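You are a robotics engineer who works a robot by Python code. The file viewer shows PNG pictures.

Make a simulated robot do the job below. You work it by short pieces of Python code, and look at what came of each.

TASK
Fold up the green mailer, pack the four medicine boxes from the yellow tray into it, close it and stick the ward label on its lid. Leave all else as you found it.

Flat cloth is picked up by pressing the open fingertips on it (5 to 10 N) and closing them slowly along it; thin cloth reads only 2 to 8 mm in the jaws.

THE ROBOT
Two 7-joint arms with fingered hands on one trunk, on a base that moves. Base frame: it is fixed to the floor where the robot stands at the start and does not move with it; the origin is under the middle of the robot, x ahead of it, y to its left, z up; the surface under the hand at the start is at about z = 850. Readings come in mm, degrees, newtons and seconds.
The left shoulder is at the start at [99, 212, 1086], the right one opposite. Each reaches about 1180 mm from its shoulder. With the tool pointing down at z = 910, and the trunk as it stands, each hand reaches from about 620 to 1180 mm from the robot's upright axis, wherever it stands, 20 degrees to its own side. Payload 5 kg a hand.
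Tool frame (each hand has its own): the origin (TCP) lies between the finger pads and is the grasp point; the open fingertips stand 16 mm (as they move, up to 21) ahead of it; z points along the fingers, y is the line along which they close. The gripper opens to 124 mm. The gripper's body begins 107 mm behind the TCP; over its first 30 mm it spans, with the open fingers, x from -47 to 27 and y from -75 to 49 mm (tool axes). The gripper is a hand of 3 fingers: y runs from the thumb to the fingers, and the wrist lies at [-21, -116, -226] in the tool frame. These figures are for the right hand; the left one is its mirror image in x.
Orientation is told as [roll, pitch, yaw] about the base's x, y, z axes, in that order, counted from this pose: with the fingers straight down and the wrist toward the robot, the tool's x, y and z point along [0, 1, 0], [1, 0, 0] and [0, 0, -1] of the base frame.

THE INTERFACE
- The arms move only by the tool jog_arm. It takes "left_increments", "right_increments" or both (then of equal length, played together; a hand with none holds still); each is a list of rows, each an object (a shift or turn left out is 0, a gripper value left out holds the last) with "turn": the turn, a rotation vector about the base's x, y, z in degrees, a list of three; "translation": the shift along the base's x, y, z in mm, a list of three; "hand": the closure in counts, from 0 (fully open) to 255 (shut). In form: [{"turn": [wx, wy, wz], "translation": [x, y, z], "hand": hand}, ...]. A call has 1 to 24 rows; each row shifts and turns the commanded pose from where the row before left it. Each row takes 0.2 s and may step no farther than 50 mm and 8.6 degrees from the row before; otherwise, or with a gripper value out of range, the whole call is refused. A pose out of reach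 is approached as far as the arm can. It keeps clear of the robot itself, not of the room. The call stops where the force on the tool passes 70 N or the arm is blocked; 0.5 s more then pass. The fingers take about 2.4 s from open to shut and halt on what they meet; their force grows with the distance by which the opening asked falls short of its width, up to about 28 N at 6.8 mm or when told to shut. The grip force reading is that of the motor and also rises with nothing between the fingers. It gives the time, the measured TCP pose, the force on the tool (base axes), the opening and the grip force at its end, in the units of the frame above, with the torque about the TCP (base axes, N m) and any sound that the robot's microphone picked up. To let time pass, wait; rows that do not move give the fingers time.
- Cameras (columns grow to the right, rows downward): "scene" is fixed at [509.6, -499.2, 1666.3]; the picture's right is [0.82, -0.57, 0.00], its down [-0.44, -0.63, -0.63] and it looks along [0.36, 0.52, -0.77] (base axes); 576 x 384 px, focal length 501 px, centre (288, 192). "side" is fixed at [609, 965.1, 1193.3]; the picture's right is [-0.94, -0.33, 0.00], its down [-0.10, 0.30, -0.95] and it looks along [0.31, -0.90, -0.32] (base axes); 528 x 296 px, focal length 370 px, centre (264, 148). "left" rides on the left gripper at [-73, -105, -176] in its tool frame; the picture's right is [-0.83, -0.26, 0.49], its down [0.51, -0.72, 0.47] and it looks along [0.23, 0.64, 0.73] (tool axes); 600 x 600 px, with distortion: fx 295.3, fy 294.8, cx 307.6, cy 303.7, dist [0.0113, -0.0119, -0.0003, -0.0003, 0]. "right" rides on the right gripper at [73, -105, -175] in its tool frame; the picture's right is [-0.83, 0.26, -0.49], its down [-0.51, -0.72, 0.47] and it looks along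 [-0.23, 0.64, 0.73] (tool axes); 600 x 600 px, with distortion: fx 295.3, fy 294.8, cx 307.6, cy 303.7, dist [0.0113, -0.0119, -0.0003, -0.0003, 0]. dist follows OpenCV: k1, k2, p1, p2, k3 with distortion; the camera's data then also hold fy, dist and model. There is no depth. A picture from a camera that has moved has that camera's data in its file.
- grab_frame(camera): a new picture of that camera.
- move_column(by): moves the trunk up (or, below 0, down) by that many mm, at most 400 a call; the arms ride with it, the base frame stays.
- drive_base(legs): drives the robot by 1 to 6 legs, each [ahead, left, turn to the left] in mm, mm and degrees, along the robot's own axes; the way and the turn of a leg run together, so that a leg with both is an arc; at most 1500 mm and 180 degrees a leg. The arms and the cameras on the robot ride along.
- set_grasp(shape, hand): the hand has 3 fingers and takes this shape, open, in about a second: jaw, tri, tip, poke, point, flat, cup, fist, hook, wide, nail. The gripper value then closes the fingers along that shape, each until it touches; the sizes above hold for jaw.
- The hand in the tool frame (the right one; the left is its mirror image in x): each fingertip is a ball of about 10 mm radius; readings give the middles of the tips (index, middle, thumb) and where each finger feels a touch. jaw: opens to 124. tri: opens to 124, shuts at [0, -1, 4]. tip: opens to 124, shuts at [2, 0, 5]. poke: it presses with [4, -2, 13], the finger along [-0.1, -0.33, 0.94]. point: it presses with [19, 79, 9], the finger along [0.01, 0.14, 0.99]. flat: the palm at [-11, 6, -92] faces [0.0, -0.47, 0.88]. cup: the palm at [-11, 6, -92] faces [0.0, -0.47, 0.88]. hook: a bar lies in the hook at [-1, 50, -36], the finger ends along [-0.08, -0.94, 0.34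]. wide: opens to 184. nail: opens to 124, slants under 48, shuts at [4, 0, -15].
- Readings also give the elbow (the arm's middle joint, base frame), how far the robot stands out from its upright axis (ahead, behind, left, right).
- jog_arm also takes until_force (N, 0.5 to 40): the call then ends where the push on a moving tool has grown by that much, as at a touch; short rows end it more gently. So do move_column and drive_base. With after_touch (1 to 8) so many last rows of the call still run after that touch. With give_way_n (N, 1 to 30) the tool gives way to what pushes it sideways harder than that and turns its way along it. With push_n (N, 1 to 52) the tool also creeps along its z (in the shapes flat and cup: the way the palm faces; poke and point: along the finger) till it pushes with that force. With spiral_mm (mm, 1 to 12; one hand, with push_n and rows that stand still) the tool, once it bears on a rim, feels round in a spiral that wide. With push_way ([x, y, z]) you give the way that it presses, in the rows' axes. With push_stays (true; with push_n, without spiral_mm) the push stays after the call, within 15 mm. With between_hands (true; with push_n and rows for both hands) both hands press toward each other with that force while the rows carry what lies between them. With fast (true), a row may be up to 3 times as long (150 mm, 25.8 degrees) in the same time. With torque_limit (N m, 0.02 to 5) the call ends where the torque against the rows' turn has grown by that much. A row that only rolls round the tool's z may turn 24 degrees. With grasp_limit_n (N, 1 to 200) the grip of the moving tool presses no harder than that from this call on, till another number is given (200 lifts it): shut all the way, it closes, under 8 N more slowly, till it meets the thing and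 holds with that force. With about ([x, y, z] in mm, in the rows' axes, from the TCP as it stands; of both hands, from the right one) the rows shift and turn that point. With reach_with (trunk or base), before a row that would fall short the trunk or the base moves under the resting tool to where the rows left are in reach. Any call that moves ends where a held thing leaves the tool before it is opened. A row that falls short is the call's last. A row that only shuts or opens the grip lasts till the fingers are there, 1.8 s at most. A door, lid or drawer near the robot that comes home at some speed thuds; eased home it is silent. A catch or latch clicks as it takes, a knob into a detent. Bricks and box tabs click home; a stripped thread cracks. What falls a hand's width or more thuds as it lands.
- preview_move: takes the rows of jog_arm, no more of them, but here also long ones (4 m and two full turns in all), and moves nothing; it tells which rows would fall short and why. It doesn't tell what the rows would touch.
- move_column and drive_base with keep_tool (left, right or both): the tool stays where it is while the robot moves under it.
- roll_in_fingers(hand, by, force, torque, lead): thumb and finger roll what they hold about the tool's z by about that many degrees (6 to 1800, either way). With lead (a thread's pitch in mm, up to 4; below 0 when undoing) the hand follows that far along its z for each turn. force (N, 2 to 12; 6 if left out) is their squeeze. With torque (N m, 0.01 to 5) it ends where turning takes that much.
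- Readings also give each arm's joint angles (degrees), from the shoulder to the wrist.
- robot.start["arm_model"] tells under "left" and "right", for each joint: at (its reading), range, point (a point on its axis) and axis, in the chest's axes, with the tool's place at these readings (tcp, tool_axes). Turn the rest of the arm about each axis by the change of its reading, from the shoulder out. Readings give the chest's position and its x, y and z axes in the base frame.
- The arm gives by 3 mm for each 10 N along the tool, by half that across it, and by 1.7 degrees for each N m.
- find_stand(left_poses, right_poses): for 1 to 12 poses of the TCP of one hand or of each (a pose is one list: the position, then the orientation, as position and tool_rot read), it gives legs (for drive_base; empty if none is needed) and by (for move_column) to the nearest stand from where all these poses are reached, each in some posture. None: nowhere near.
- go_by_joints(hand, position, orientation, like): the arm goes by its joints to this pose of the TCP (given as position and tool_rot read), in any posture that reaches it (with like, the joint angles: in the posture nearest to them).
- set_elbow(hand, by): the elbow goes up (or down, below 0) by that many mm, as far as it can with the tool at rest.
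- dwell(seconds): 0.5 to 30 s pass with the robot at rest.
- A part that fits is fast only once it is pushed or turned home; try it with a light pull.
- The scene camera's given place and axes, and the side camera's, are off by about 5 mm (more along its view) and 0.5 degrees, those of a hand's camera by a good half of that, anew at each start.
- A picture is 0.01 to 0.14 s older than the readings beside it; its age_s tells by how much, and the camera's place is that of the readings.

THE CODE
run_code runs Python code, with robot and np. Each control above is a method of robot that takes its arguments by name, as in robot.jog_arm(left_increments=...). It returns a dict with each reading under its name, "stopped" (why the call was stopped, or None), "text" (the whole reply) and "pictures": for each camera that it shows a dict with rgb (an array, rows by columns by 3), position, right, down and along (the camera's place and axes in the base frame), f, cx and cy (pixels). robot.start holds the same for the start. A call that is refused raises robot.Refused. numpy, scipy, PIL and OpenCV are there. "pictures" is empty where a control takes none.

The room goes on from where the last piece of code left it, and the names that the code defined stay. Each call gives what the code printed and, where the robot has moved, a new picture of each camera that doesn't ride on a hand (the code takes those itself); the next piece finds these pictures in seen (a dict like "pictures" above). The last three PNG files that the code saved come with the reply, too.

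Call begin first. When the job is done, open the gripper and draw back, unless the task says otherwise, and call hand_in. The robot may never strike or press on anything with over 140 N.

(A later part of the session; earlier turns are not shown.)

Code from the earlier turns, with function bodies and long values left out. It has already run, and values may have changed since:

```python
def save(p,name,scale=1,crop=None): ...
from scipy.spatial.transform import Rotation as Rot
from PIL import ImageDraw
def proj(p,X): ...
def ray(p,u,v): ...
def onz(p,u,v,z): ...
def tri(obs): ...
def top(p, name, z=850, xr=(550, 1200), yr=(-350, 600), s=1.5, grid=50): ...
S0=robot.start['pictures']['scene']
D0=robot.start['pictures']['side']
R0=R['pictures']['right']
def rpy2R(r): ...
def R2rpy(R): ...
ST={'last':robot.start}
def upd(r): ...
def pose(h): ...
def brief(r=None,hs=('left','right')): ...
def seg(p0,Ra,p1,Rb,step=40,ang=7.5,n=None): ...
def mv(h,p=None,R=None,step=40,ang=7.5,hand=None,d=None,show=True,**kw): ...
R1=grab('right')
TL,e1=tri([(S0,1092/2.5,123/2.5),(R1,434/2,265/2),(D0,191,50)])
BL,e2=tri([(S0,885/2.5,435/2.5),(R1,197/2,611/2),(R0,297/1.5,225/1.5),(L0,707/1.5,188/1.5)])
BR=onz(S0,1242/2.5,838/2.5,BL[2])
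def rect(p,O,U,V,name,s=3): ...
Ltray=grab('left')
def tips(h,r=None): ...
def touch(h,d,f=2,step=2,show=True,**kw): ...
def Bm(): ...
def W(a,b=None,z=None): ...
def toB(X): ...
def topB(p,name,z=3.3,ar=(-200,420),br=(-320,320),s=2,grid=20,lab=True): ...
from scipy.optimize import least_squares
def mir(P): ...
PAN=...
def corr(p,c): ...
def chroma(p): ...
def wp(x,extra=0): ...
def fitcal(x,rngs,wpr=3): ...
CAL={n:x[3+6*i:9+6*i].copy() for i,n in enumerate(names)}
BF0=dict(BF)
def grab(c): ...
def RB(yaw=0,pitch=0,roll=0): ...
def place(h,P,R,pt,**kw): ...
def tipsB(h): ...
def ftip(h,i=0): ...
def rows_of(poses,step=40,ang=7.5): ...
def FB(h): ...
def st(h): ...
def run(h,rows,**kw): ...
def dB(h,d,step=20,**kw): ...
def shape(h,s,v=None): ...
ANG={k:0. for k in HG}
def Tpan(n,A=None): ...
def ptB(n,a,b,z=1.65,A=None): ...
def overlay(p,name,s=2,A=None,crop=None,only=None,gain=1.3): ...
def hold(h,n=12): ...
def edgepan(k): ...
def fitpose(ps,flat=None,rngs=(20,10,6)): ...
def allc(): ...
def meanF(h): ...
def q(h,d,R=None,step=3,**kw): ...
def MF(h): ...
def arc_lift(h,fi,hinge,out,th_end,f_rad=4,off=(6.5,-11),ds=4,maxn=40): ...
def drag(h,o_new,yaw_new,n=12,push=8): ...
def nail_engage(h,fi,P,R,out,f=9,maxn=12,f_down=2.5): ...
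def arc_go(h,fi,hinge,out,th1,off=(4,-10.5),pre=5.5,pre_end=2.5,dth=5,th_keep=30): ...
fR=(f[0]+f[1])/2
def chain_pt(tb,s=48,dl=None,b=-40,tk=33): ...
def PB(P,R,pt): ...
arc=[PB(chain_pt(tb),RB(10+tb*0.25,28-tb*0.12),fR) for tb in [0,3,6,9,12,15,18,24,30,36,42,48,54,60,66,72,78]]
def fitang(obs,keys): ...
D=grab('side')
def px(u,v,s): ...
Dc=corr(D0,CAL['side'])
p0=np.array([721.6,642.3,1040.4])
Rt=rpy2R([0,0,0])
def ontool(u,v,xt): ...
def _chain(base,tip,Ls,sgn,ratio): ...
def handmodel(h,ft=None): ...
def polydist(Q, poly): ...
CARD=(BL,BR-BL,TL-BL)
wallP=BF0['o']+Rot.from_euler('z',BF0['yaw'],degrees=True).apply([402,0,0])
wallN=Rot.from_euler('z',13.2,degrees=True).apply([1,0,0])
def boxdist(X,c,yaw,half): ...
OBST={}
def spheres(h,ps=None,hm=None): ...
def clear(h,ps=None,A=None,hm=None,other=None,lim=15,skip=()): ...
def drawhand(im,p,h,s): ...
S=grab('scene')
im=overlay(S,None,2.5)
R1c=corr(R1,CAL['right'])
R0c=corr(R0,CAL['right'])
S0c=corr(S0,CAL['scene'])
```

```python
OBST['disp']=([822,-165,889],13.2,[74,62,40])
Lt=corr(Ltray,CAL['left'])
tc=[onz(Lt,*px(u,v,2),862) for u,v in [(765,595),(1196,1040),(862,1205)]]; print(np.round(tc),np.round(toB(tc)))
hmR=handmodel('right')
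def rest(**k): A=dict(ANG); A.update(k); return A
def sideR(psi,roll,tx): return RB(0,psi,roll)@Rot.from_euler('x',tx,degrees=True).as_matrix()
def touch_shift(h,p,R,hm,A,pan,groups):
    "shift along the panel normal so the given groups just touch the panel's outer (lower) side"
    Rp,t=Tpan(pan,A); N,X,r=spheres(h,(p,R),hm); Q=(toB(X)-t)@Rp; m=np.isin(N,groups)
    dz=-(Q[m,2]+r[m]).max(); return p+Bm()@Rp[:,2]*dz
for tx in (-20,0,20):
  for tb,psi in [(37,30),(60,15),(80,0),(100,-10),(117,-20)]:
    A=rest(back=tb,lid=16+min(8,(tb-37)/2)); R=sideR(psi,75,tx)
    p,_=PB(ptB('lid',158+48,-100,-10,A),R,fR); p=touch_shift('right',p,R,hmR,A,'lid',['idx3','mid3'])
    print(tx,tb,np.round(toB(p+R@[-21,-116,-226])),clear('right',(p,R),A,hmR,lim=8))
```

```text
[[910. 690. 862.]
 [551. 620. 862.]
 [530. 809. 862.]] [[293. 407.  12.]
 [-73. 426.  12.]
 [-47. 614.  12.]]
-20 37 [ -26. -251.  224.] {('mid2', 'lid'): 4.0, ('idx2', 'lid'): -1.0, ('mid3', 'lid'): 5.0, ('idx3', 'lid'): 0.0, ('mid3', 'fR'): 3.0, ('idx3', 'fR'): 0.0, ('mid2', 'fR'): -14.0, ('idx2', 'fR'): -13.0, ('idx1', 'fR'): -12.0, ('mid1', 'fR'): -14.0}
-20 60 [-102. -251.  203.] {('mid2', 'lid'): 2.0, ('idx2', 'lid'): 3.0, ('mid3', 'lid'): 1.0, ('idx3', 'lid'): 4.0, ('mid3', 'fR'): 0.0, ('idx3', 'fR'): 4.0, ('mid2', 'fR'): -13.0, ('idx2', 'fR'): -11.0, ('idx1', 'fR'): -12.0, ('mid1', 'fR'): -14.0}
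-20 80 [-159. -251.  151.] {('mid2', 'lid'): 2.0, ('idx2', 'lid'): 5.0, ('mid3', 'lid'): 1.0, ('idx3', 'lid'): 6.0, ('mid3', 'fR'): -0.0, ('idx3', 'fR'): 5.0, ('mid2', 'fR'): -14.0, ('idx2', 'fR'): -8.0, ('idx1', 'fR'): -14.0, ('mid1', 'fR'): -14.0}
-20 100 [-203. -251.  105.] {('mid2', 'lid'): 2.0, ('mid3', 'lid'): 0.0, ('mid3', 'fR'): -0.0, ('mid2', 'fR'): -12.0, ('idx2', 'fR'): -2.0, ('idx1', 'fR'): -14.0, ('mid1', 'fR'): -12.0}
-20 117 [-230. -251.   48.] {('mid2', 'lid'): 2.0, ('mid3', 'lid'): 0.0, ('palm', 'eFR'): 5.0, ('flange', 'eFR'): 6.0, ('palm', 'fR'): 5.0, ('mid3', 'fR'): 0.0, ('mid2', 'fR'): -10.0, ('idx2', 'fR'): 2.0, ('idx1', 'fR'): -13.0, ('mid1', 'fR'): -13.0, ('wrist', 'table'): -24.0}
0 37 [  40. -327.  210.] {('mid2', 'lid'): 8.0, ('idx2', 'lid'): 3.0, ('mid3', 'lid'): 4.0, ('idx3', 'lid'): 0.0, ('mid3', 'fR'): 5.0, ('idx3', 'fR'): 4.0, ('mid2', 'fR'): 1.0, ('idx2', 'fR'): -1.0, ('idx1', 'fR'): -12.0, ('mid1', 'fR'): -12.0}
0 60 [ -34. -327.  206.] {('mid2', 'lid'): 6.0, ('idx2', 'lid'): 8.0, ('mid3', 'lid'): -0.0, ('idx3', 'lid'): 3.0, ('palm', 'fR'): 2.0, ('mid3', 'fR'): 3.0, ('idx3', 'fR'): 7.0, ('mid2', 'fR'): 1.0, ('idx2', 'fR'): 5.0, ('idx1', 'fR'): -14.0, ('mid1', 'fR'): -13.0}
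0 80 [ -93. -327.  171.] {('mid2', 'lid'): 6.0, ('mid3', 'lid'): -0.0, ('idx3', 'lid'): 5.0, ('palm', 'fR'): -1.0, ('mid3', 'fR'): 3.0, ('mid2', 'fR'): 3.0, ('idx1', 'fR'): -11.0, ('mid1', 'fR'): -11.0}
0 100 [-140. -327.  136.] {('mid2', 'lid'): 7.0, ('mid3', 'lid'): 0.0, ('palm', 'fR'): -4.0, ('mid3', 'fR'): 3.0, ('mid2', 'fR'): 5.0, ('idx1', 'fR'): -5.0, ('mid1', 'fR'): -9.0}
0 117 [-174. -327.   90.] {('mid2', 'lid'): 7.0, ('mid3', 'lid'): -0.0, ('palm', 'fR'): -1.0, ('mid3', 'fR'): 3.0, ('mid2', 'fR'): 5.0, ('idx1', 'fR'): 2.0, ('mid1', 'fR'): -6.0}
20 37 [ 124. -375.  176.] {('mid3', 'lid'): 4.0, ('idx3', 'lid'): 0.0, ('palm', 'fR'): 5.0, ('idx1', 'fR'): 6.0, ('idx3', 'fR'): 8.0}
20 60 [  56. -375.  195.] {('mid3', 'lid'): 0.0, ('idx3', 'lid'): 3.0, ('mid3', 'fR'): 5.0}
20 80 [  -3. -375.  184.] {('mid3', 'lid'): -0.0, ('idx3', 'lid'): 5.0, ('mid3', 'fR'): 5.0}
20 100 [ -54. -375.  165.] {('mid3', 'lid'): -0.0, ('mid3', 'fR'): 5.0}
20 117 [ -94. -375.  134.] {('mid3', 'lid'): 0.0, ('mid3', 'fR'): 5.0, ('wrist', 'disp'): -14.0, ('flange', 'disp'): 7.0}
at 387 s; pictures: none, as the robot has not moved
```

```python
OBST['tray']=([720,750,865],11,[190,100,17])
def push_pose(tb,s=48,b=-100):
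    psi=np.interp(tb,[37,60,80,100,120],[32,20,10,3,0]); roll=np.interp(tb,[37,80,120],[75,70,68])
    A=rest(back=tb,lid=16+min(8,max(0,tb-37)/2)); R=sideR(psi,roll,np.interp(tb,[37,120],[22,18]))
    p,_=PB(ptB('lid',158+s,b,-10,A),R,fR); return (touch_shift('right',p,R,hmR,A,'lid',['idx3','mid3']),R),A
ftJ=[[-8.5,70.8,4.5],[16,71.5,5.2],[0.2,-72.1,2.3]]; hmLJ=handmodel('left',ftJ); cJ=np.array([2,0,3.6])
RH=RB(-90,-0.8,-12); holdpose=PB([-52,212,14],RH,cJ)
oth=spheres('left',holdpose,hmLJ)
for tb in (37,50,65,80,90,100,110,118):
    ps,A=push_pose(tb)
    print(tb,np.round(toB(ps[0]+ps[1]@[-21,-116,-226])),clear('right',ps,A,hmR,other=oth,lim=8))
    print('    L',{k:v for k,v in clear('left',holdpose,A,hmLJ,lim=12).items() if k[1] not in('table','oL','sL','iL','base')})
ps0,A=push_pose(37); Rl=Bm()@Tpan('lid',A)[0]
pre1=(ps0[0]-Rl[:,2]*15,ps0[1]); pre2=(pre1[0]-Bm()[:,1]*120+[0,0,10],ps0[1]); pre3=(pre2[0]+[0,0,170]-Bm()[:,0]*30,sideR(25,45,15))
path=[pose('right'),(W([150,-250,380]),RB(25,15)),pre3,pre2,pre1,ps0]
for a_,b_ in zip(path[:-2],path[1:-1]):
    for f in np.linspace(0,1,6):
        Rr=Rot.from_rotvec(Rot.from_matrix(b_[1]@a_[1].T).as_rotvec()*f).as_matrix()@a_[1]
        c_=clear('right',(a_[0]+f*(b_[0]-a_[0]),Rr),A,hmR,lim=10)
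        if c_: print(np.round(toB(a_[0]+f*(b_[0]-a_[0]))),c_)
print(robot.preview_move(right_increments=rows_of(path+[push_pose(t)[0] for t in (60,80,100,118)],step=500,ang=100))['text'])
```

```text
37 [ 136. -379.  174.] {('mid3', 'lid'): 3.0, ('idx3', 'lid'): 0.0, ('mid3', 'fR'): 7.0}
    L {('idx3', 'eFL'): 12.0}
50 [ 101. -376.  200.] {('mid3', 'lid'): -0.0, ('idx3', 'lid'): 2.0, ('mid3', 'fR'): 5.0}
    L {('idx3', 'eFL'): 12.0}
65 [  59. -373.  217.] {('mid3', 'lid'): 0.0, ('idx3', 'lid'): 6.0, ('mid3', 'fR'): 5.0}
    L {('idx3', 'eFL'): 12.0}
80 [  14. -369.  224.] {('mid3', 'lid'): -0.0, ('mid3', 'fR'): 5.0}
    L {('idx3', 'eFL'): 12.0}
90 [ -15. -368.  223.] {('mid3', 'lid'): -0.0, ('mid3', 'fR'): 5.0}
    L {('idx3', 'eFL'): 12.0}
100 [ -44. -366.  217.] {('mid3', 'lid'): 0.0, ('mid3', 'fR'): 5.0}
    L {('idx3', 'eFL'): 12.0}
110 [ -70. -365.  211.] {('mid3', 'lid'): -0.0, ('mid3', 'fR'): 5.0}
    L {('idx3', 'eFL'): 12.0, ('palm', 'fL'): 1.0}
118 [ -89. -364.  204.] {('mid3', 'lid'): 0.0, ('mid3', 'fR'): 4.0}
    L {('idx3', 'eFL'): 12.0, ('palm', 'fL'): -16.0, ('idx1', 'fL'): 4.0, ('mid1', 'fL'): -6.0}
every row is in reach
right fingertips at the last pose, as now bent (base frame): [[763.0, 134.0, 976.0], [765.0, 127.0, 953.0], [643.0, 57.0, 986.0]]
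at 389 s; pictures: scene, side
```

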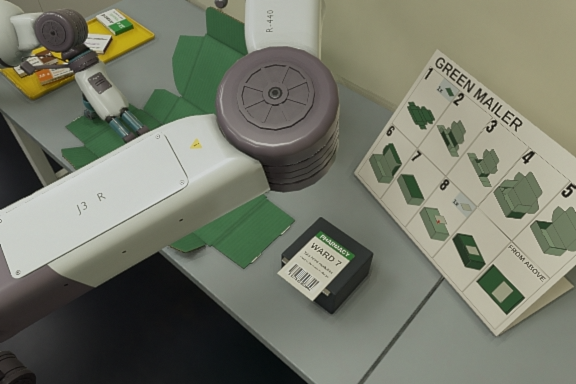

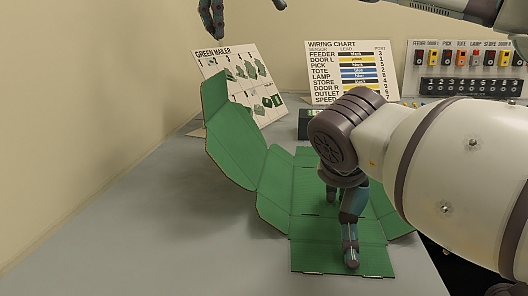

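```python
for tb in (80,90,100): print(tb,{k:v for k,v in clear('left',None,push_pose(tb)[1],lim=15).items() if k[1] not in('table','oL','sL','iL','base')})
hold('left',25)
for ps in path[1:4]:
    r=mv('right',*ps,step=30,ang=6); print(r['right_elbow'],r['right_joint angles'])
    if r['stopped']: break
mv('right',*pre2,step=30,ang=6)
overlay(grab('right'),'a.png',1.7); S=grab('side'); im=overlay(S,None,2.5); im.save('b.png')
```

```text
80 {}
90 {}
100 {('palm', 'fL'): 6.0}
L tips [[-23.7, 65.9, 13.8], [1.2, 66.4, 13.8], [-14.7, 270.3, 12.0]] F [ 0.8  0.4 25.1] w 183.9 g 0.0  ['left_touch: [-, [11.1, 106.0, -8.0], [-0.2, -102.9, -11.8]]']
R p [ 930.7   14.3 1231.4] rot [ 0.5 14.9 38.6] F [ 0.   0.5 -0.5] w 116.6 g 0.0 jaw
  t 396.2 stopped: None ["right joints allow a turn about the tool's z of: [130.0, -90.0]"]
[661.3, -360.0, 1297.6] [136.2, 49.1, -78.6, 89.3, 94.0, -92.3, 18.2]
R p [ 895.5   13.  1143.1] rot [51.2 34.7 27.3] F [ 0.4 -1.  -0.5] w 116.6 g 0.1 jaw
  t 399.7 stopped: None ["right joints allow a turn about the tool's z of: [100.0, -130.0]"]
[624.0, -429.6, 1195.9] [119.6, 59.8, -74.6, 88.1, 122.5, -80.5, 48.6]
R p [926.   17.6 973.7] rot [89.8 35.  40.4] F [ 0.4  0.1 -0.2] w 116.6 g 0.0 jaw
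  t 401.9 stopped: None ["right joints allow a turn about the tool's z of: [90.0, -120.0]"]
[605.3, -428.7, 1081.7] [93.4, 58.9, -70.8, 78.6, 148.2, -65.1, 31.2]
R p [925.1  19.2 975.8] rot [89.8 34.9 40.3] F [-0.6  0.1 -0.9] w 116.6 g 0.0 jaw
  t 403.7 stopped: None ["right joints allow a turn about the tool's z of: [90.0, -120.0]"]
at 406 s; pictures: scene, side, a.png, b.png
```

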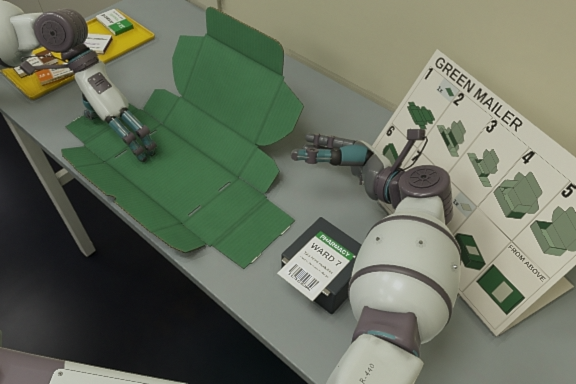

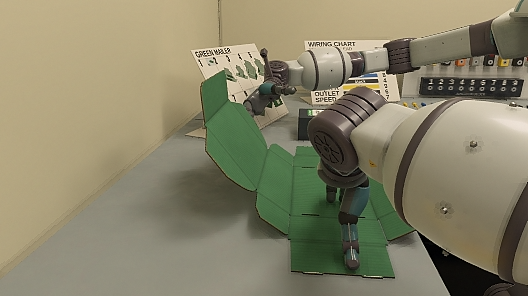

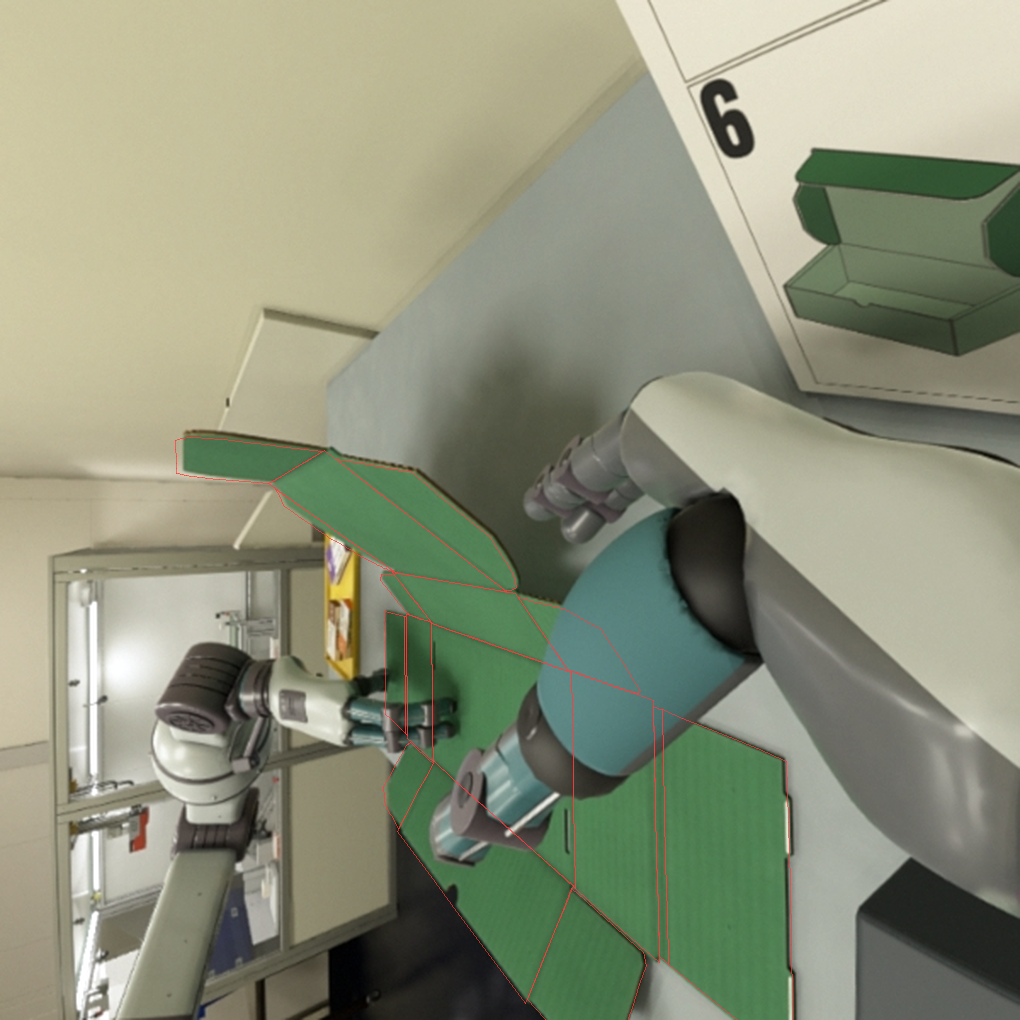

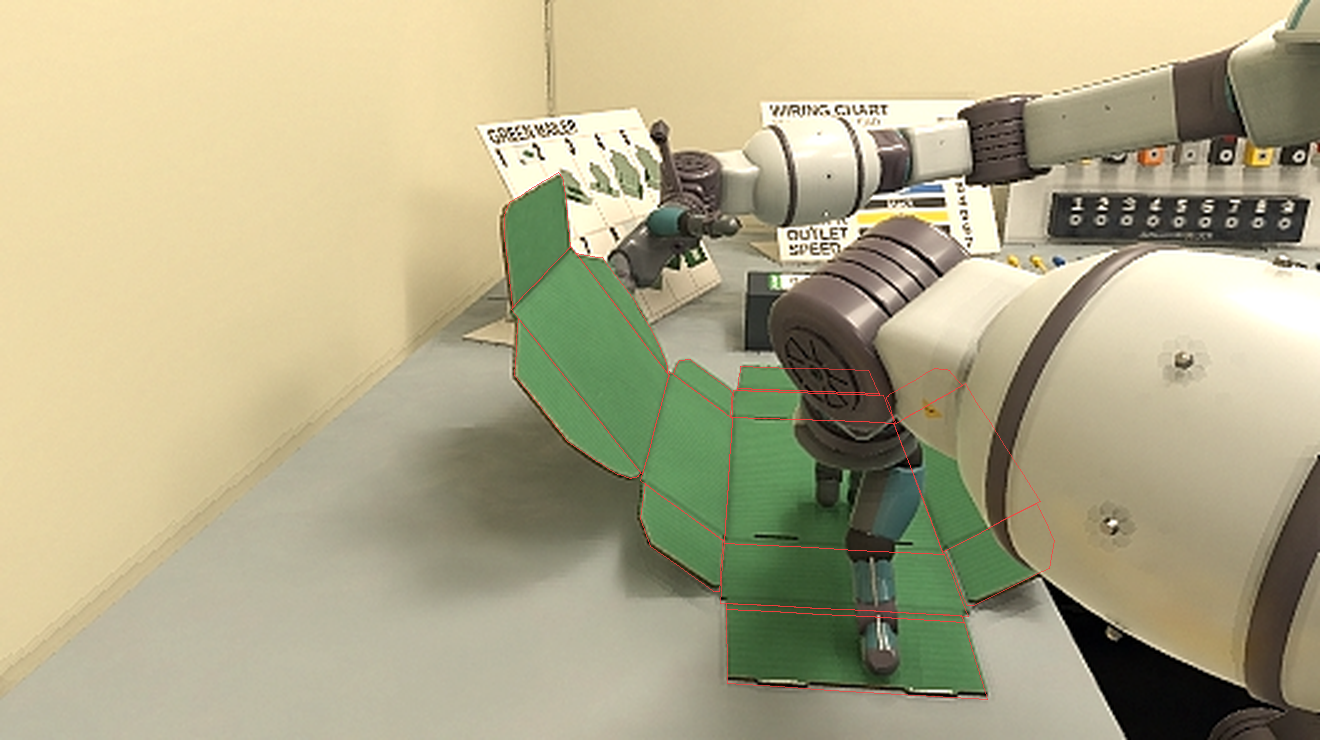

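```python
r=mv('right',*pre1,step=15,until_force=4); st('right')
if not r['stopped']:
    mv('right',*ps0,step=5)
    run('right',rows_of([push_pose(t)[0] for t in np.arange(37,70,4)])+[{}]*3); st('right'); print(MF('right'),ST['last']['right_joint angles'])
    overlay(grab('side'),'a.png',2.5,A=push_pose(69)[1])
    run('right',rows_of([push_pose(t)[0] for t in np.arange(69,94,4)])+[{}]*3); st('right'); print(MF('right'),ST['last']['right_joint angles'])
    overlay(grab('side'),'b.png',2.5,A=push_pose(93)[1]); overlay(grab('right'),'c.png',1.7,A=push_pose(93)[1])
```

```text
R p [892.2 134.9 963.6] rot [89.6 35.4 40.2] F [ 0.3  0.3 -0.2] w 116.6 g 0.0 jaw
  t 413.6 stopped: None ["right joints allow a turn about the tool's z of: [110.0, -130.0]"]
R tips [[195.9, -95.3, 79.4], [184.0, -101.1, 59.2], [86.4, -151.6, 156.2]] F [ 0.4  0.2 -0.2] w 116.6 g 0.0  ['left_touch: [-, [10.7, 106.6, -8.0], [0.3, -102.7, -11.4]]']
R p [884.3 131.1 975.2] rot [89.6 34.9 40.1] F [ 0.3 -0.1 -0.6] w 117.8 g 0.1 jaw
  t 415.0 stopped: None ["right joints allow a turn about the tool's z of: [110.0, -130.0]"]
R tips [[124.4, -96.0, 134.6], [119.2, -104.0, 111.1], [-3.6, -149.0, 177.9]] F [ 1.2  0.3 -0.6] w 117.6 g 0.1  ['left_touch: [-, [11.4, 106.1, -8.7], [0.1, -103.0, -12.0]]', 'right_touch: [-, [-16.9, 64.6, 8.2], -]']
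[ 1.45526145  0.29565879 -0.68      ] [91.9, 63.9, -69.6, 105.4, 135.7, -41.8, 33.0]
R tips [[71.2, -96.0, 142.2], [68.2, -104.7, 119.1], [-63.2, -146.1, 164.1]] F [ 2.6  0.7 -0.2] w 117.8 g 0.0  ['left_touch: [-, [10.8, 106.5, -8.4], [-0.1, -102.5, -12.0]]', 'right_touch: [-, [-19.5, 65.5, 8.8], -]']
[1.27582889 0.56732763 0.6       ] [88.9, 70.6, -69.3, 116.5, 131.8, -32.3, 27.8]
at 424 s; pictures: scene, side, a.png, b.png, c.png
```

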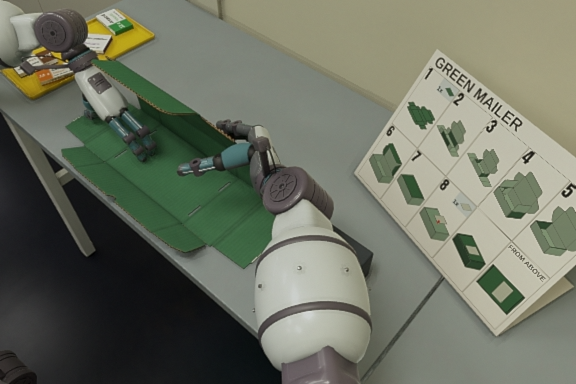

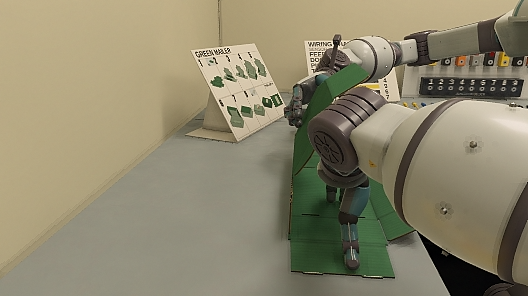

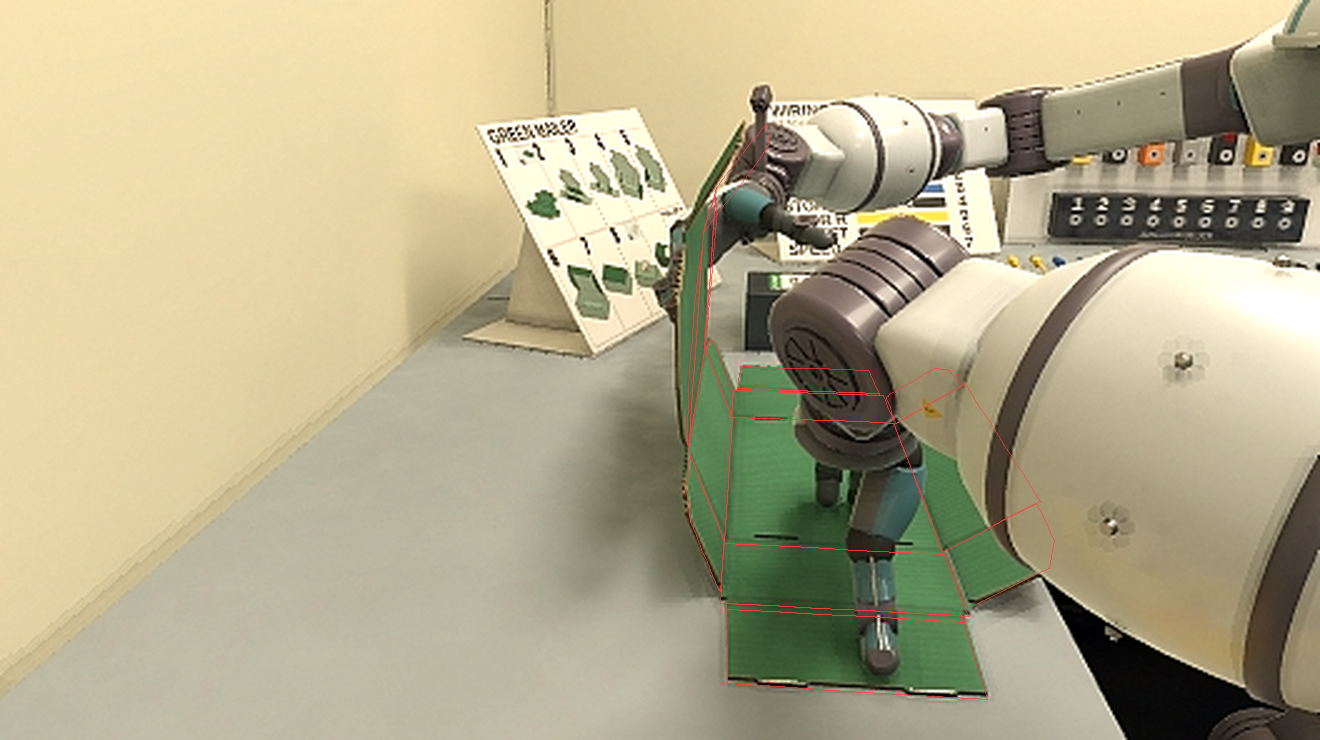

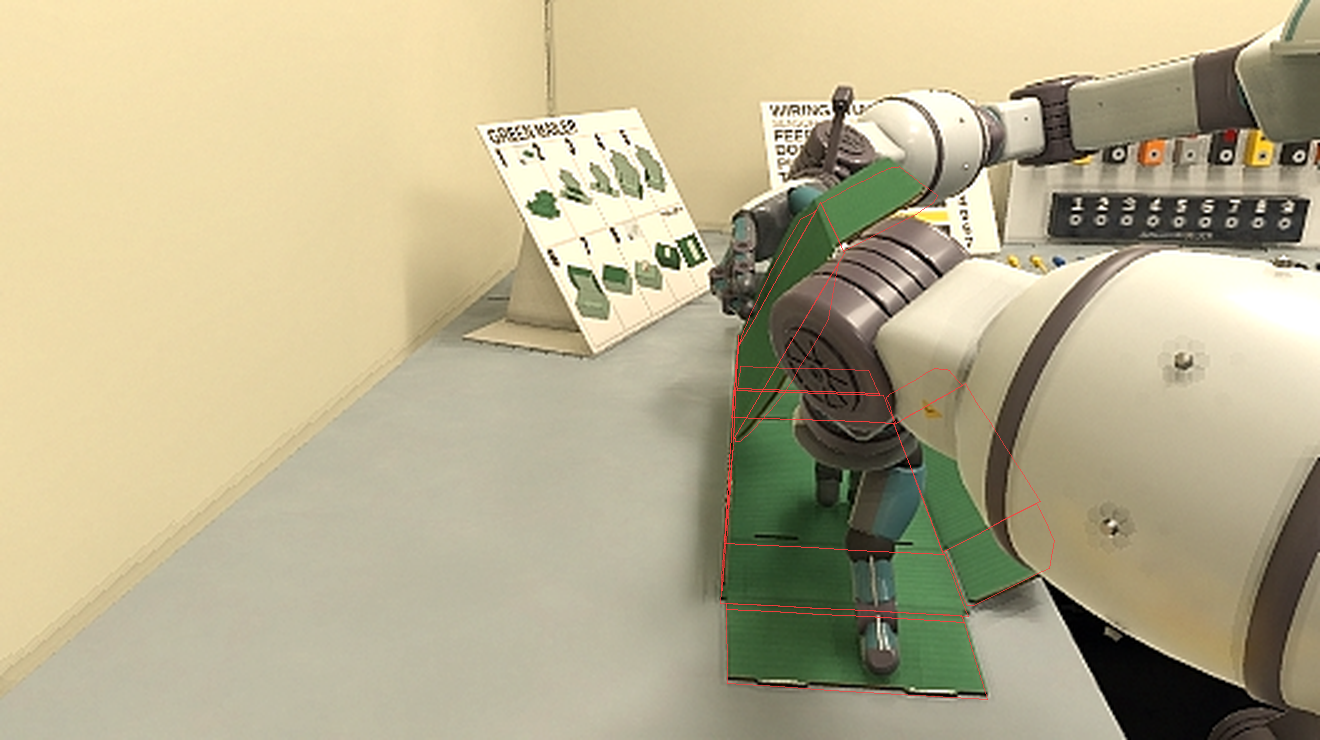

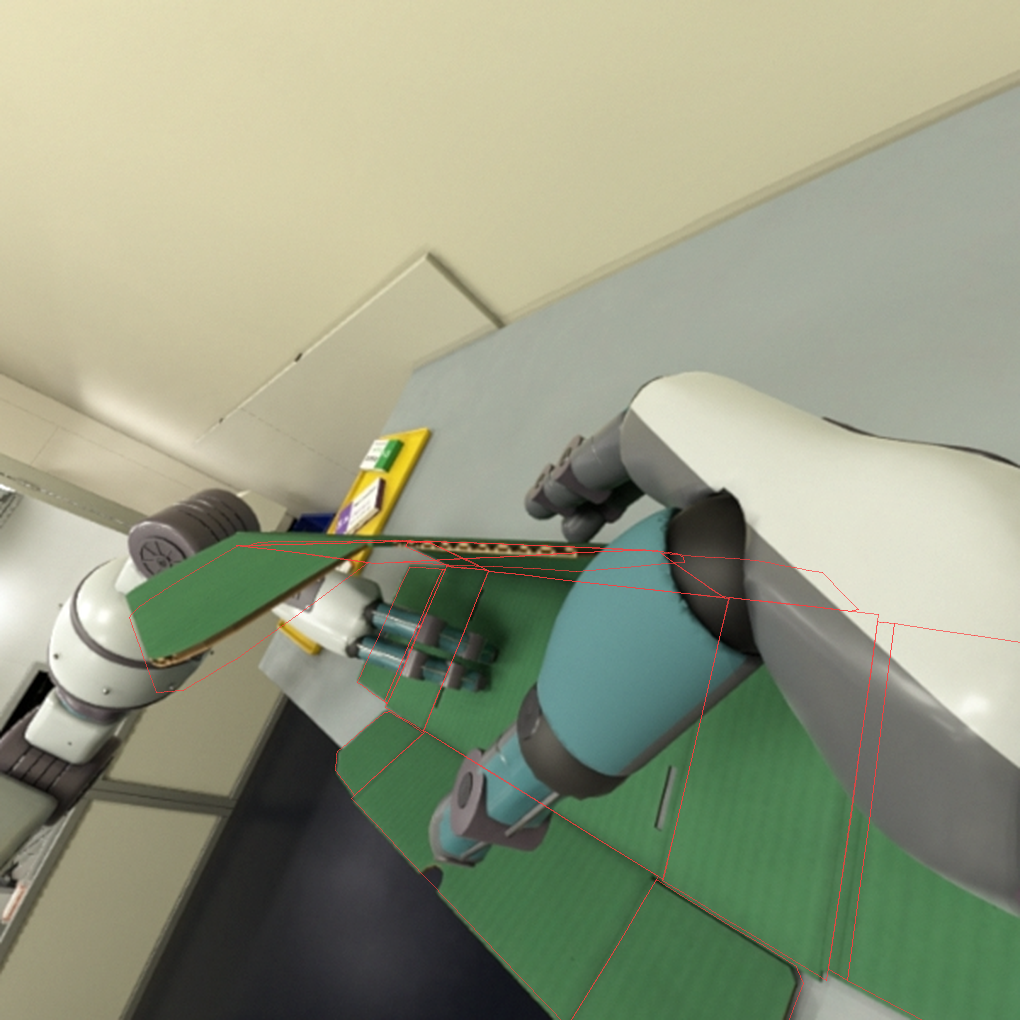

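```python
run('right',rows_of([push_pose(t)[0] for t in np.arange(93,60,-4)])+[{}]*3); st('right')
ANG['back']=70
D=grab('side'); overlay(D,'a.png',3)
dB('left',[0,40,50]); 
shape('left','jaw',0); fL_=np.array(ST['last']['left_fingertips']); print(fL_)
hmLJ=handmodel('left')
for yw,cb,ca in [(-15,250,0),(-25,245,0),(-35,235,-5)]:
    hp=PB([ca,cb,14],RB(yw,-0.8),cJ); print(yw,np.round(toB(hp[0]+fL_@hp[1].T)).tolist())
    for tb in (90,105,116): print('  ',tb,{k:v for k,v in clear('left',hp,push_pose(tb)[1],hmLJ,lim=15).items() if k[1] not in('table','oL','sL','iL','base')})
    print(robot.preview_move(left_increments=seg(*pose('left'),*hp,n=2))['text'][:150])
```

```text
R tips [[141.4, -96.1, 128.9], [133.9, -102.7, 106.3], [17.0, -149.6, 181.1]] F [-0.4  0.3  0.1] w 117.8 g 0.0  ['left_touch: [-, [10.9, 106.9, -8.0], [0.3, -103.1, -11.9]]']
L tips [[-23.4, 107.4, 49.5], [2.0, 108.4, 48.3], [-13.9, 312.6, 49.3]] F [ 0.2  0.  -0.2] w 183.2 g 0.0  []
[[ -8.8  70.9   3.9]
 [ 16.1  72.2   4.5]
 [ -0.3 -72.7   2.6]]
-15 [[66.0, 221.0, 15.0], [73.0, 245.0, 14.0], [-71.0, 267.0, 14.0]]
   90 {('idx2', 'eBL'): 8.0, ('idx1', 'eBL'): 10.0, ('idx3', 'eBL'): 9.0}
   105 {('idx2', 'eBL'): 7.0, ('idx1', 'eBL'): 9.0, ('idx3', 'eBL'): 8.0}
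   116 {('idx2', 'eBL'): 8.0, ('idx3', 'eBL'): 9.0}
every row is in reach
left fingertips at the last pose, as now bent (base frame): [[734.0, 454.0, 865.0], [736.0, 479.0, 864.0], [590.0, 465.0, 864.0]
-25 [[60.0, 205.0, 15.0], [71.0, 227.0, 14.0], [-67.0, 274.0, 14.0]]
   90 {('mid3', 'eBL'): 12.0, ('idx3', 'eBL'): 1.0, ('mid2', 'eBL'): 11.0, ('idx2', 'eBL'): 0.0, ('idx1', 'eBL'): 4.0, ('mid1', 'eBL'): 13.0}
   105 {('mid3', 'eBL'): 13.0, ('idx3', 'eBL'): -7.0, ('mid2', 'eBL'): 12.0, ('idx2', 'eBL'): -10.0, ('idx1', 'eBL'): -3.0, ('mid1', 'eBL'): 15.0}
   116 {('mid3', 'eBL'): 15.0, ('idx3', 'eBL'): -9.0, ('mid2', 'eBL'): 14.0, ('idx2', 'eBL'): -10.0, ('idx1', 'eBL'): 3.0}
every row is in reach
left fingertips at the last pose, as now bent (base frame): [[732.0, 437.0, 865.0], [738.0, 461.0, 864.0], [593.0, 473.0, 864.0]
-35 [[47.0, 185.0, 15.0], [62.0, 205.0, 14.0], [-66.0, 275.0, 14.0]]
   90 {('mid3', 'eBL'): 0.0, ('idx3', 'eBL'): 14.0, ('mid2', 'eBL'): -1.0, ('idx2', 'eBL'): 13.0, ('idx1', 'eBL'): 15.0, ('mid1', 'eBL'): 4.0}
   105 {('mid3', 'eBL'): -9.0, ('idx3', 'eBL'): 5.0, ('mid2', 'eBL'): -11.0, ('idx2', 'eBL'): -2.0, ('idx1', 'eBL'): -3.0, ('mid1', 'eBL'): -4.0, ('idx1', 'fL'): 12.0, ('palm', 'fL'): 9.0}
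   116 {('mid3', 'eBL'): -9.0, ('idx3', 'eBL'): -3.0, ('mid2', 'eBL'): -10.0, ('idx2', 'eBL'): -14.0, ('idx1', 'eBL'): -8.0, ('mid1', 'eBL'): 3.0}
every row is in reach
left fingertips at the last pose, as now bent (base frame): [[725.0, 415.0, 865.0], [735.0, 438.0, 864.0], [593.0, 475.0, 864.0]
at 436 s; pictures: scene, side, a.png
```

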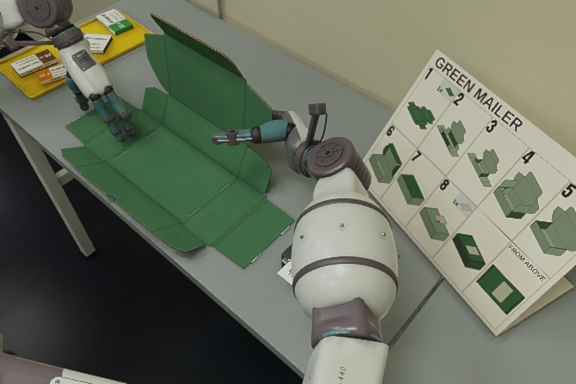

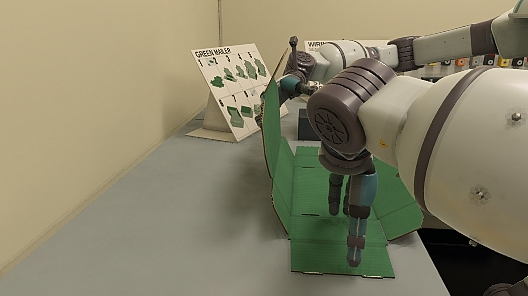

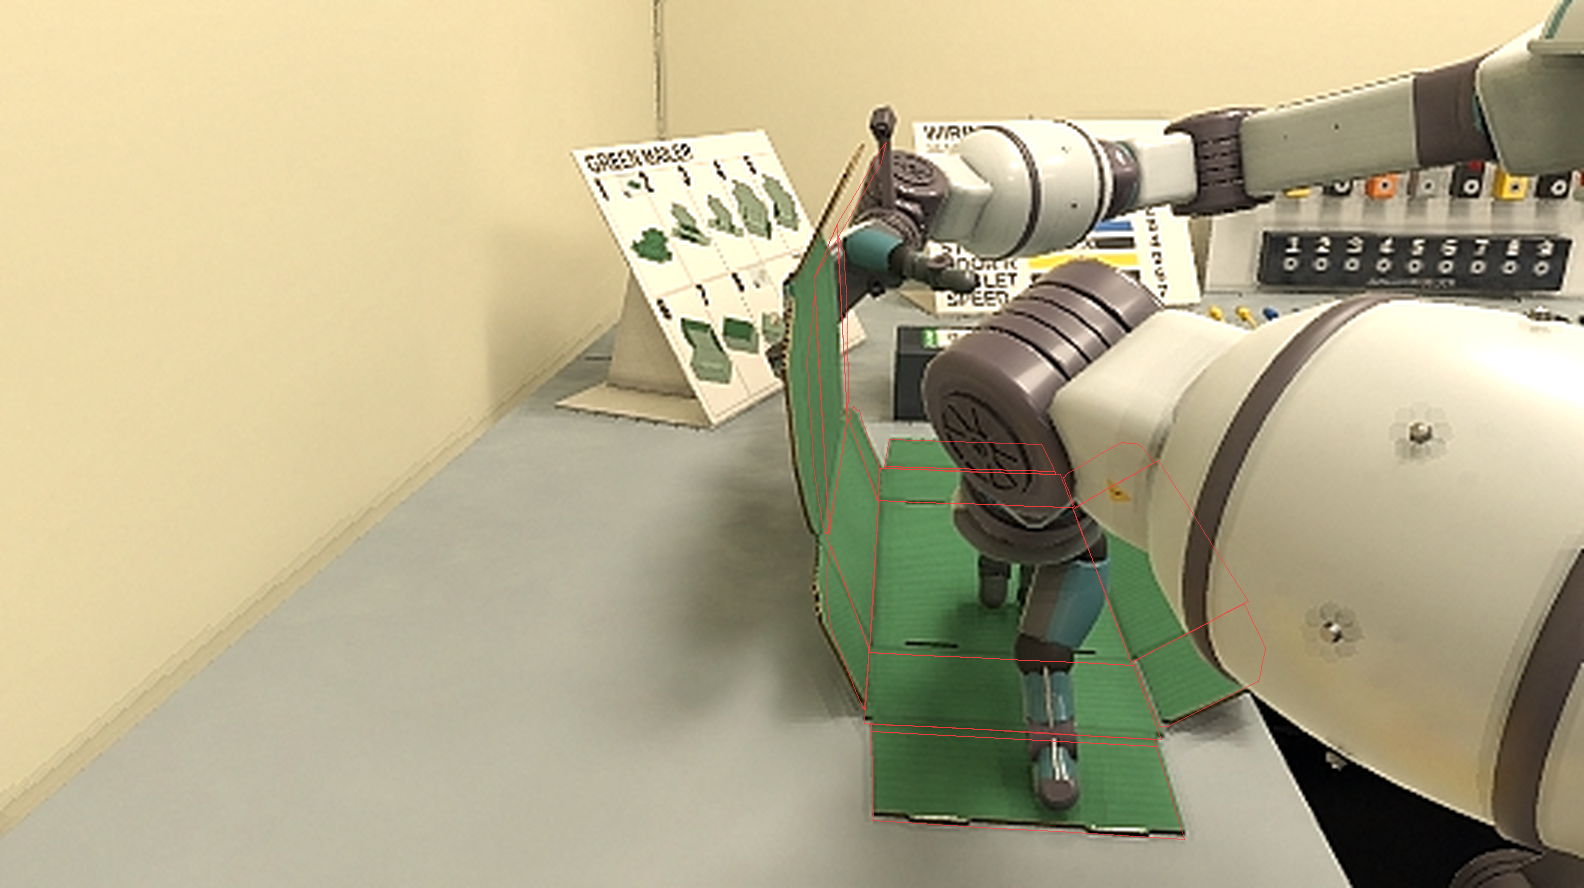

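```python
ANG['back']=65
shape('left','jaw',22); fL_=np.array(ST['last']['left_fingertips']); cJ=(fL_[0]+fL_[1])/4+fL_[2]/2
R=RB(-12,-0.8); place('left',[-2,253,45],R,cJ,step=25); place('left',[-2,253,23],R,cJ)
dB('left',[0,0,-18],step=1.5,until_force=4); hold('left',28); print(ST['last']['left_elbow'])
fitpose(allc(),flat=['iL','iR'],rngs=(8,5))
LID0=16
def push_pose(tb,s=48,b=-100):
    psi=np.interp(tb,[37,60,80,100,120],[32,20,10,3,0]); roll=np.interp(tb,[37,80,120],[75,70,68])
    A=rest(back=tb,lid=16+min(7,max(0,tb-ANG['back'])/4)); R=sideR(psi,roll,np.interp(tb,[37,120],[22,18]))
    p,_=PB(ptB('lid',158+s,b,-10,A),R,fR); return (touch_shift('right',p,R,hmR,A,'lid',['idx3','mid3']),R),A
mv('right',*push_pose(63)[0],step=8)
run('right',rows_of([push_pose(t)[0] for t in np.arange(63,120,4)])+[{}]*3); st('right'); print(MF('right'),ST['last']['right_joint angles'])
overlay(grab('side'),'b.png',2.5,A=push_pose(119)[1]); overlay(grab('right'),'c.png',1.7,A=push_pose(119)[1])
run('right',rows_of([push_pose(t)[0] for t in np.arange(119,78,-4)])+[{}]*3); st('right')
ANG['back']=90
overlay(grab('side'),'a.png',2.5)
```

```text
L p [659.7 467.  900.5] rot [-0.1 -1.2  2.4] F [ 0.5  0.8 -0.1] w 112.4 g 0.0 jaw
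  t 441.8 stopped: None ["left joints allow a turn about the tool's z of: [220.0, -110.0]"]
L p [659.1 467.9 876.1] rot [ 0.  -0.4  1.5] F [ 0.2 -0.4 -0.8] w 112.4 g 0.1 jaw
  t 443.1 stopped: None ["left joints allow a turn about the tool's z of: [220.0, -110.0]"]
L tips [[59.1, 230.5, 13.3], [66.1, 254.8, 13.3], [-69.1, 267.7, 13.6]] F [ 0.8 -0.1  0.8] w 112.7 g 0.0 STOP stopped in row 9 (left hand): the force on the tool changed by as much ['left_touch: [-, [10.4, 68.3, 16.2], [0.1, -68.1, 14.5]]']
L tips [[59.9, 229.2, 12.0], [65.9, 253.6, 12.2], [-68.7, 266.3, 9.5]] F [-1.9  2.  29.4] w 114.5 g 0.1  ['left_touch: [-, [10.3, 67.8, 15.3], [0.1, -68.3, 12.4]]']
[189.8, 756.9, 1078.0]
pose [723.04 224.5   13.98] [30, 25, 8, 9] med 0.15
R p [829.5 120.2 999.2] rot [79.7 23.9 35.5] F [-0.4  0.   0.7] w 117.8 g 0.0 jaw
  t 452.8 stopped: None ["right joints allow a turn about the tool's z of: [140.0, -150.0]"]
R tips [[15.2, -94.7, 127.2], [15.7, -103.1, 104.7], [-122.1, -140.8, 136.9]] F [1.3 0.6 0.5] w 117.8 g 0.1  ['left_touch: [-, [11.6, 69.6, 17.1], [-0.5, -69.1, 10.6]]', 'right_touch: [-, [-21.1, 67.0, 9.9], -]']
[ 1.41186567 -0.2895433   0.58      ] [84.4, 76.3, -70.1, 126.0, 127.2, -23.0, 25.0]
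R tips [[102.5, -94.3, 141.5], [98.7, -102.7, 118.9], [-29.1, -145.7, 174.6]] F [-0.3  0.8 -1.6] w 117.7 g 0.0  ['left_touch: [-, [10.5, 69.4, 15.9], [-0.9, -69.4, 10.1]]']
at 464 s; pictures: scene, side, b.png, c.png, a.png
```

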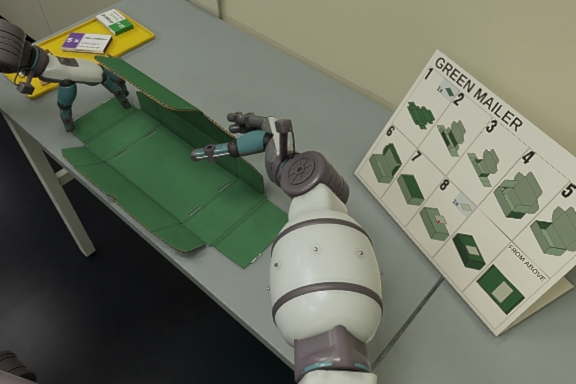

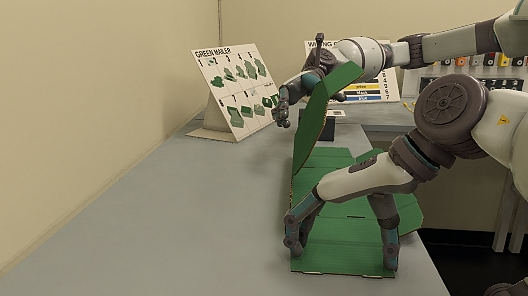

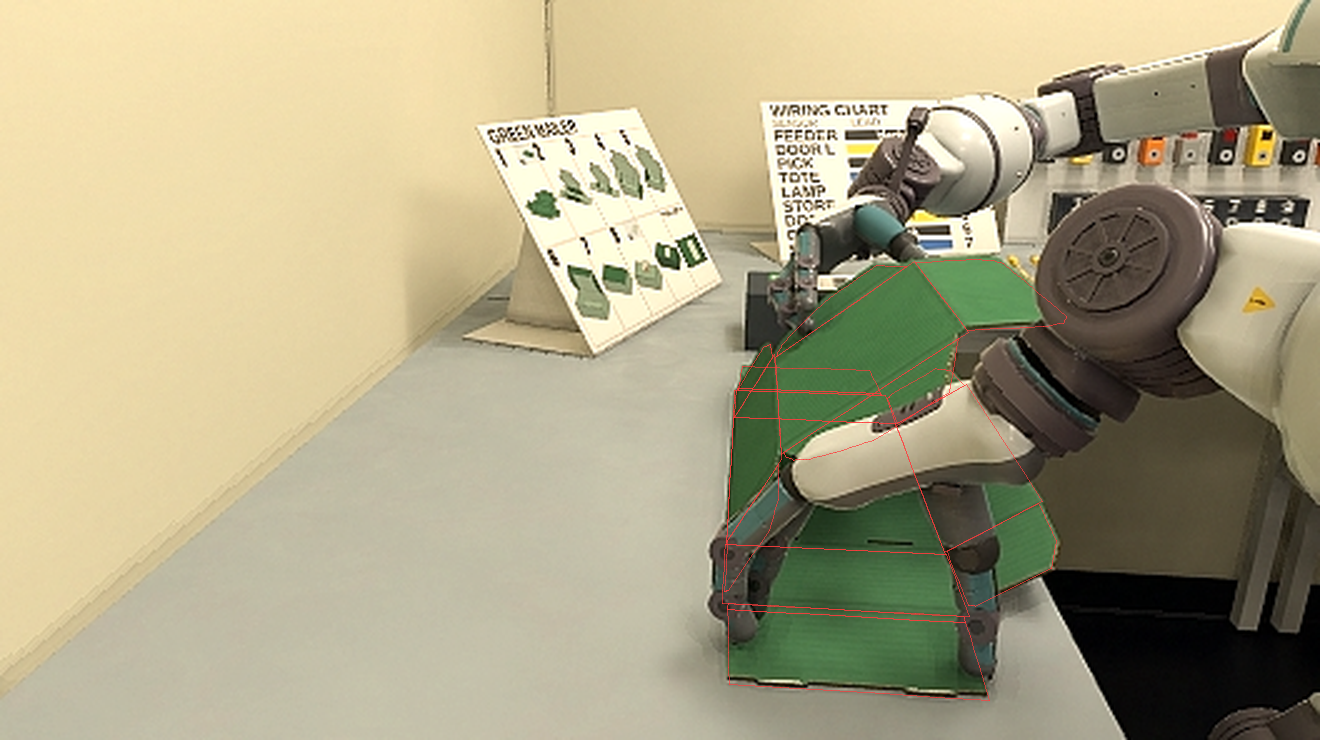

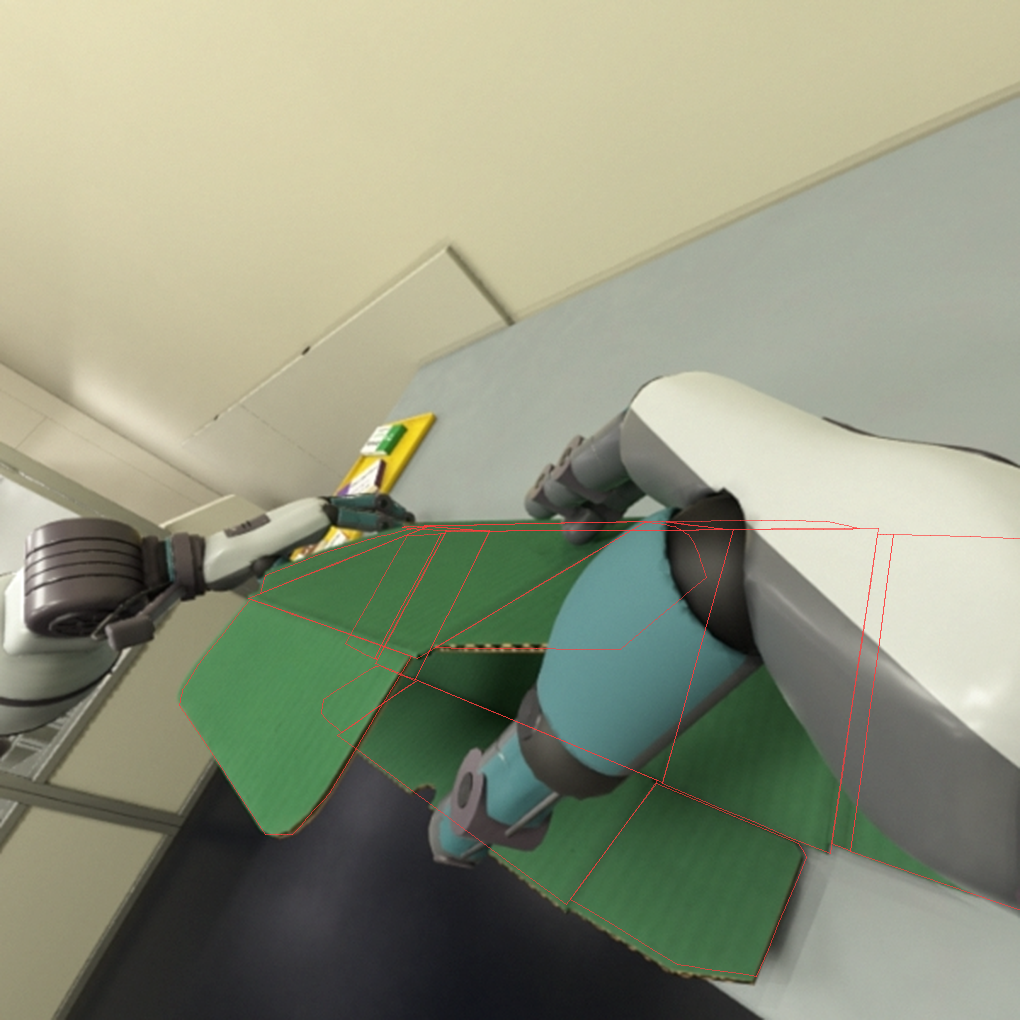

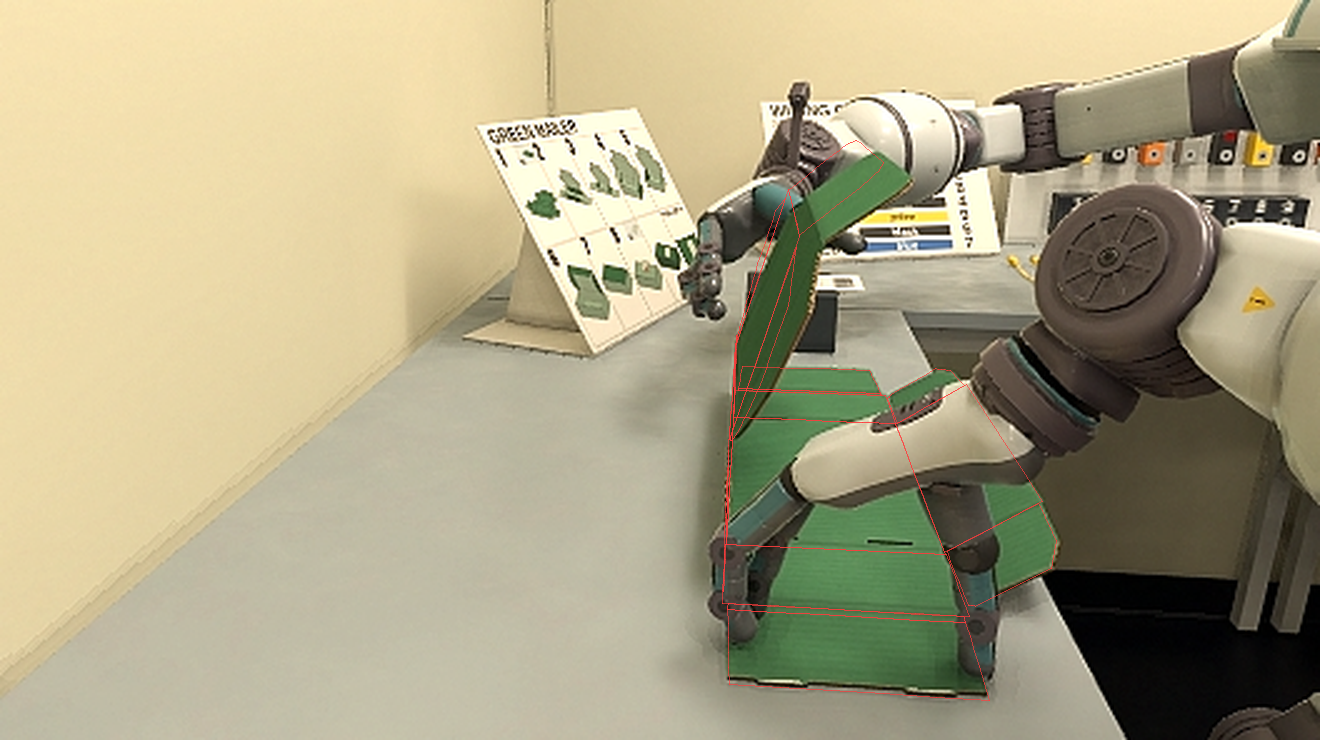

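```python
D=grab('side'); Rr_=grab('right'); S=grab('scene')
ANG['back']=91; ANG['lid']=23
overlay(D,'a.png',5,crop=(250,40,420,200)); overlay(Rr_,'b.png',2); overlay(S,'c.png',4,crop=(60,30,320,280))
```

```text
at 468 s; pictures: a.png, b.png, c.png
```

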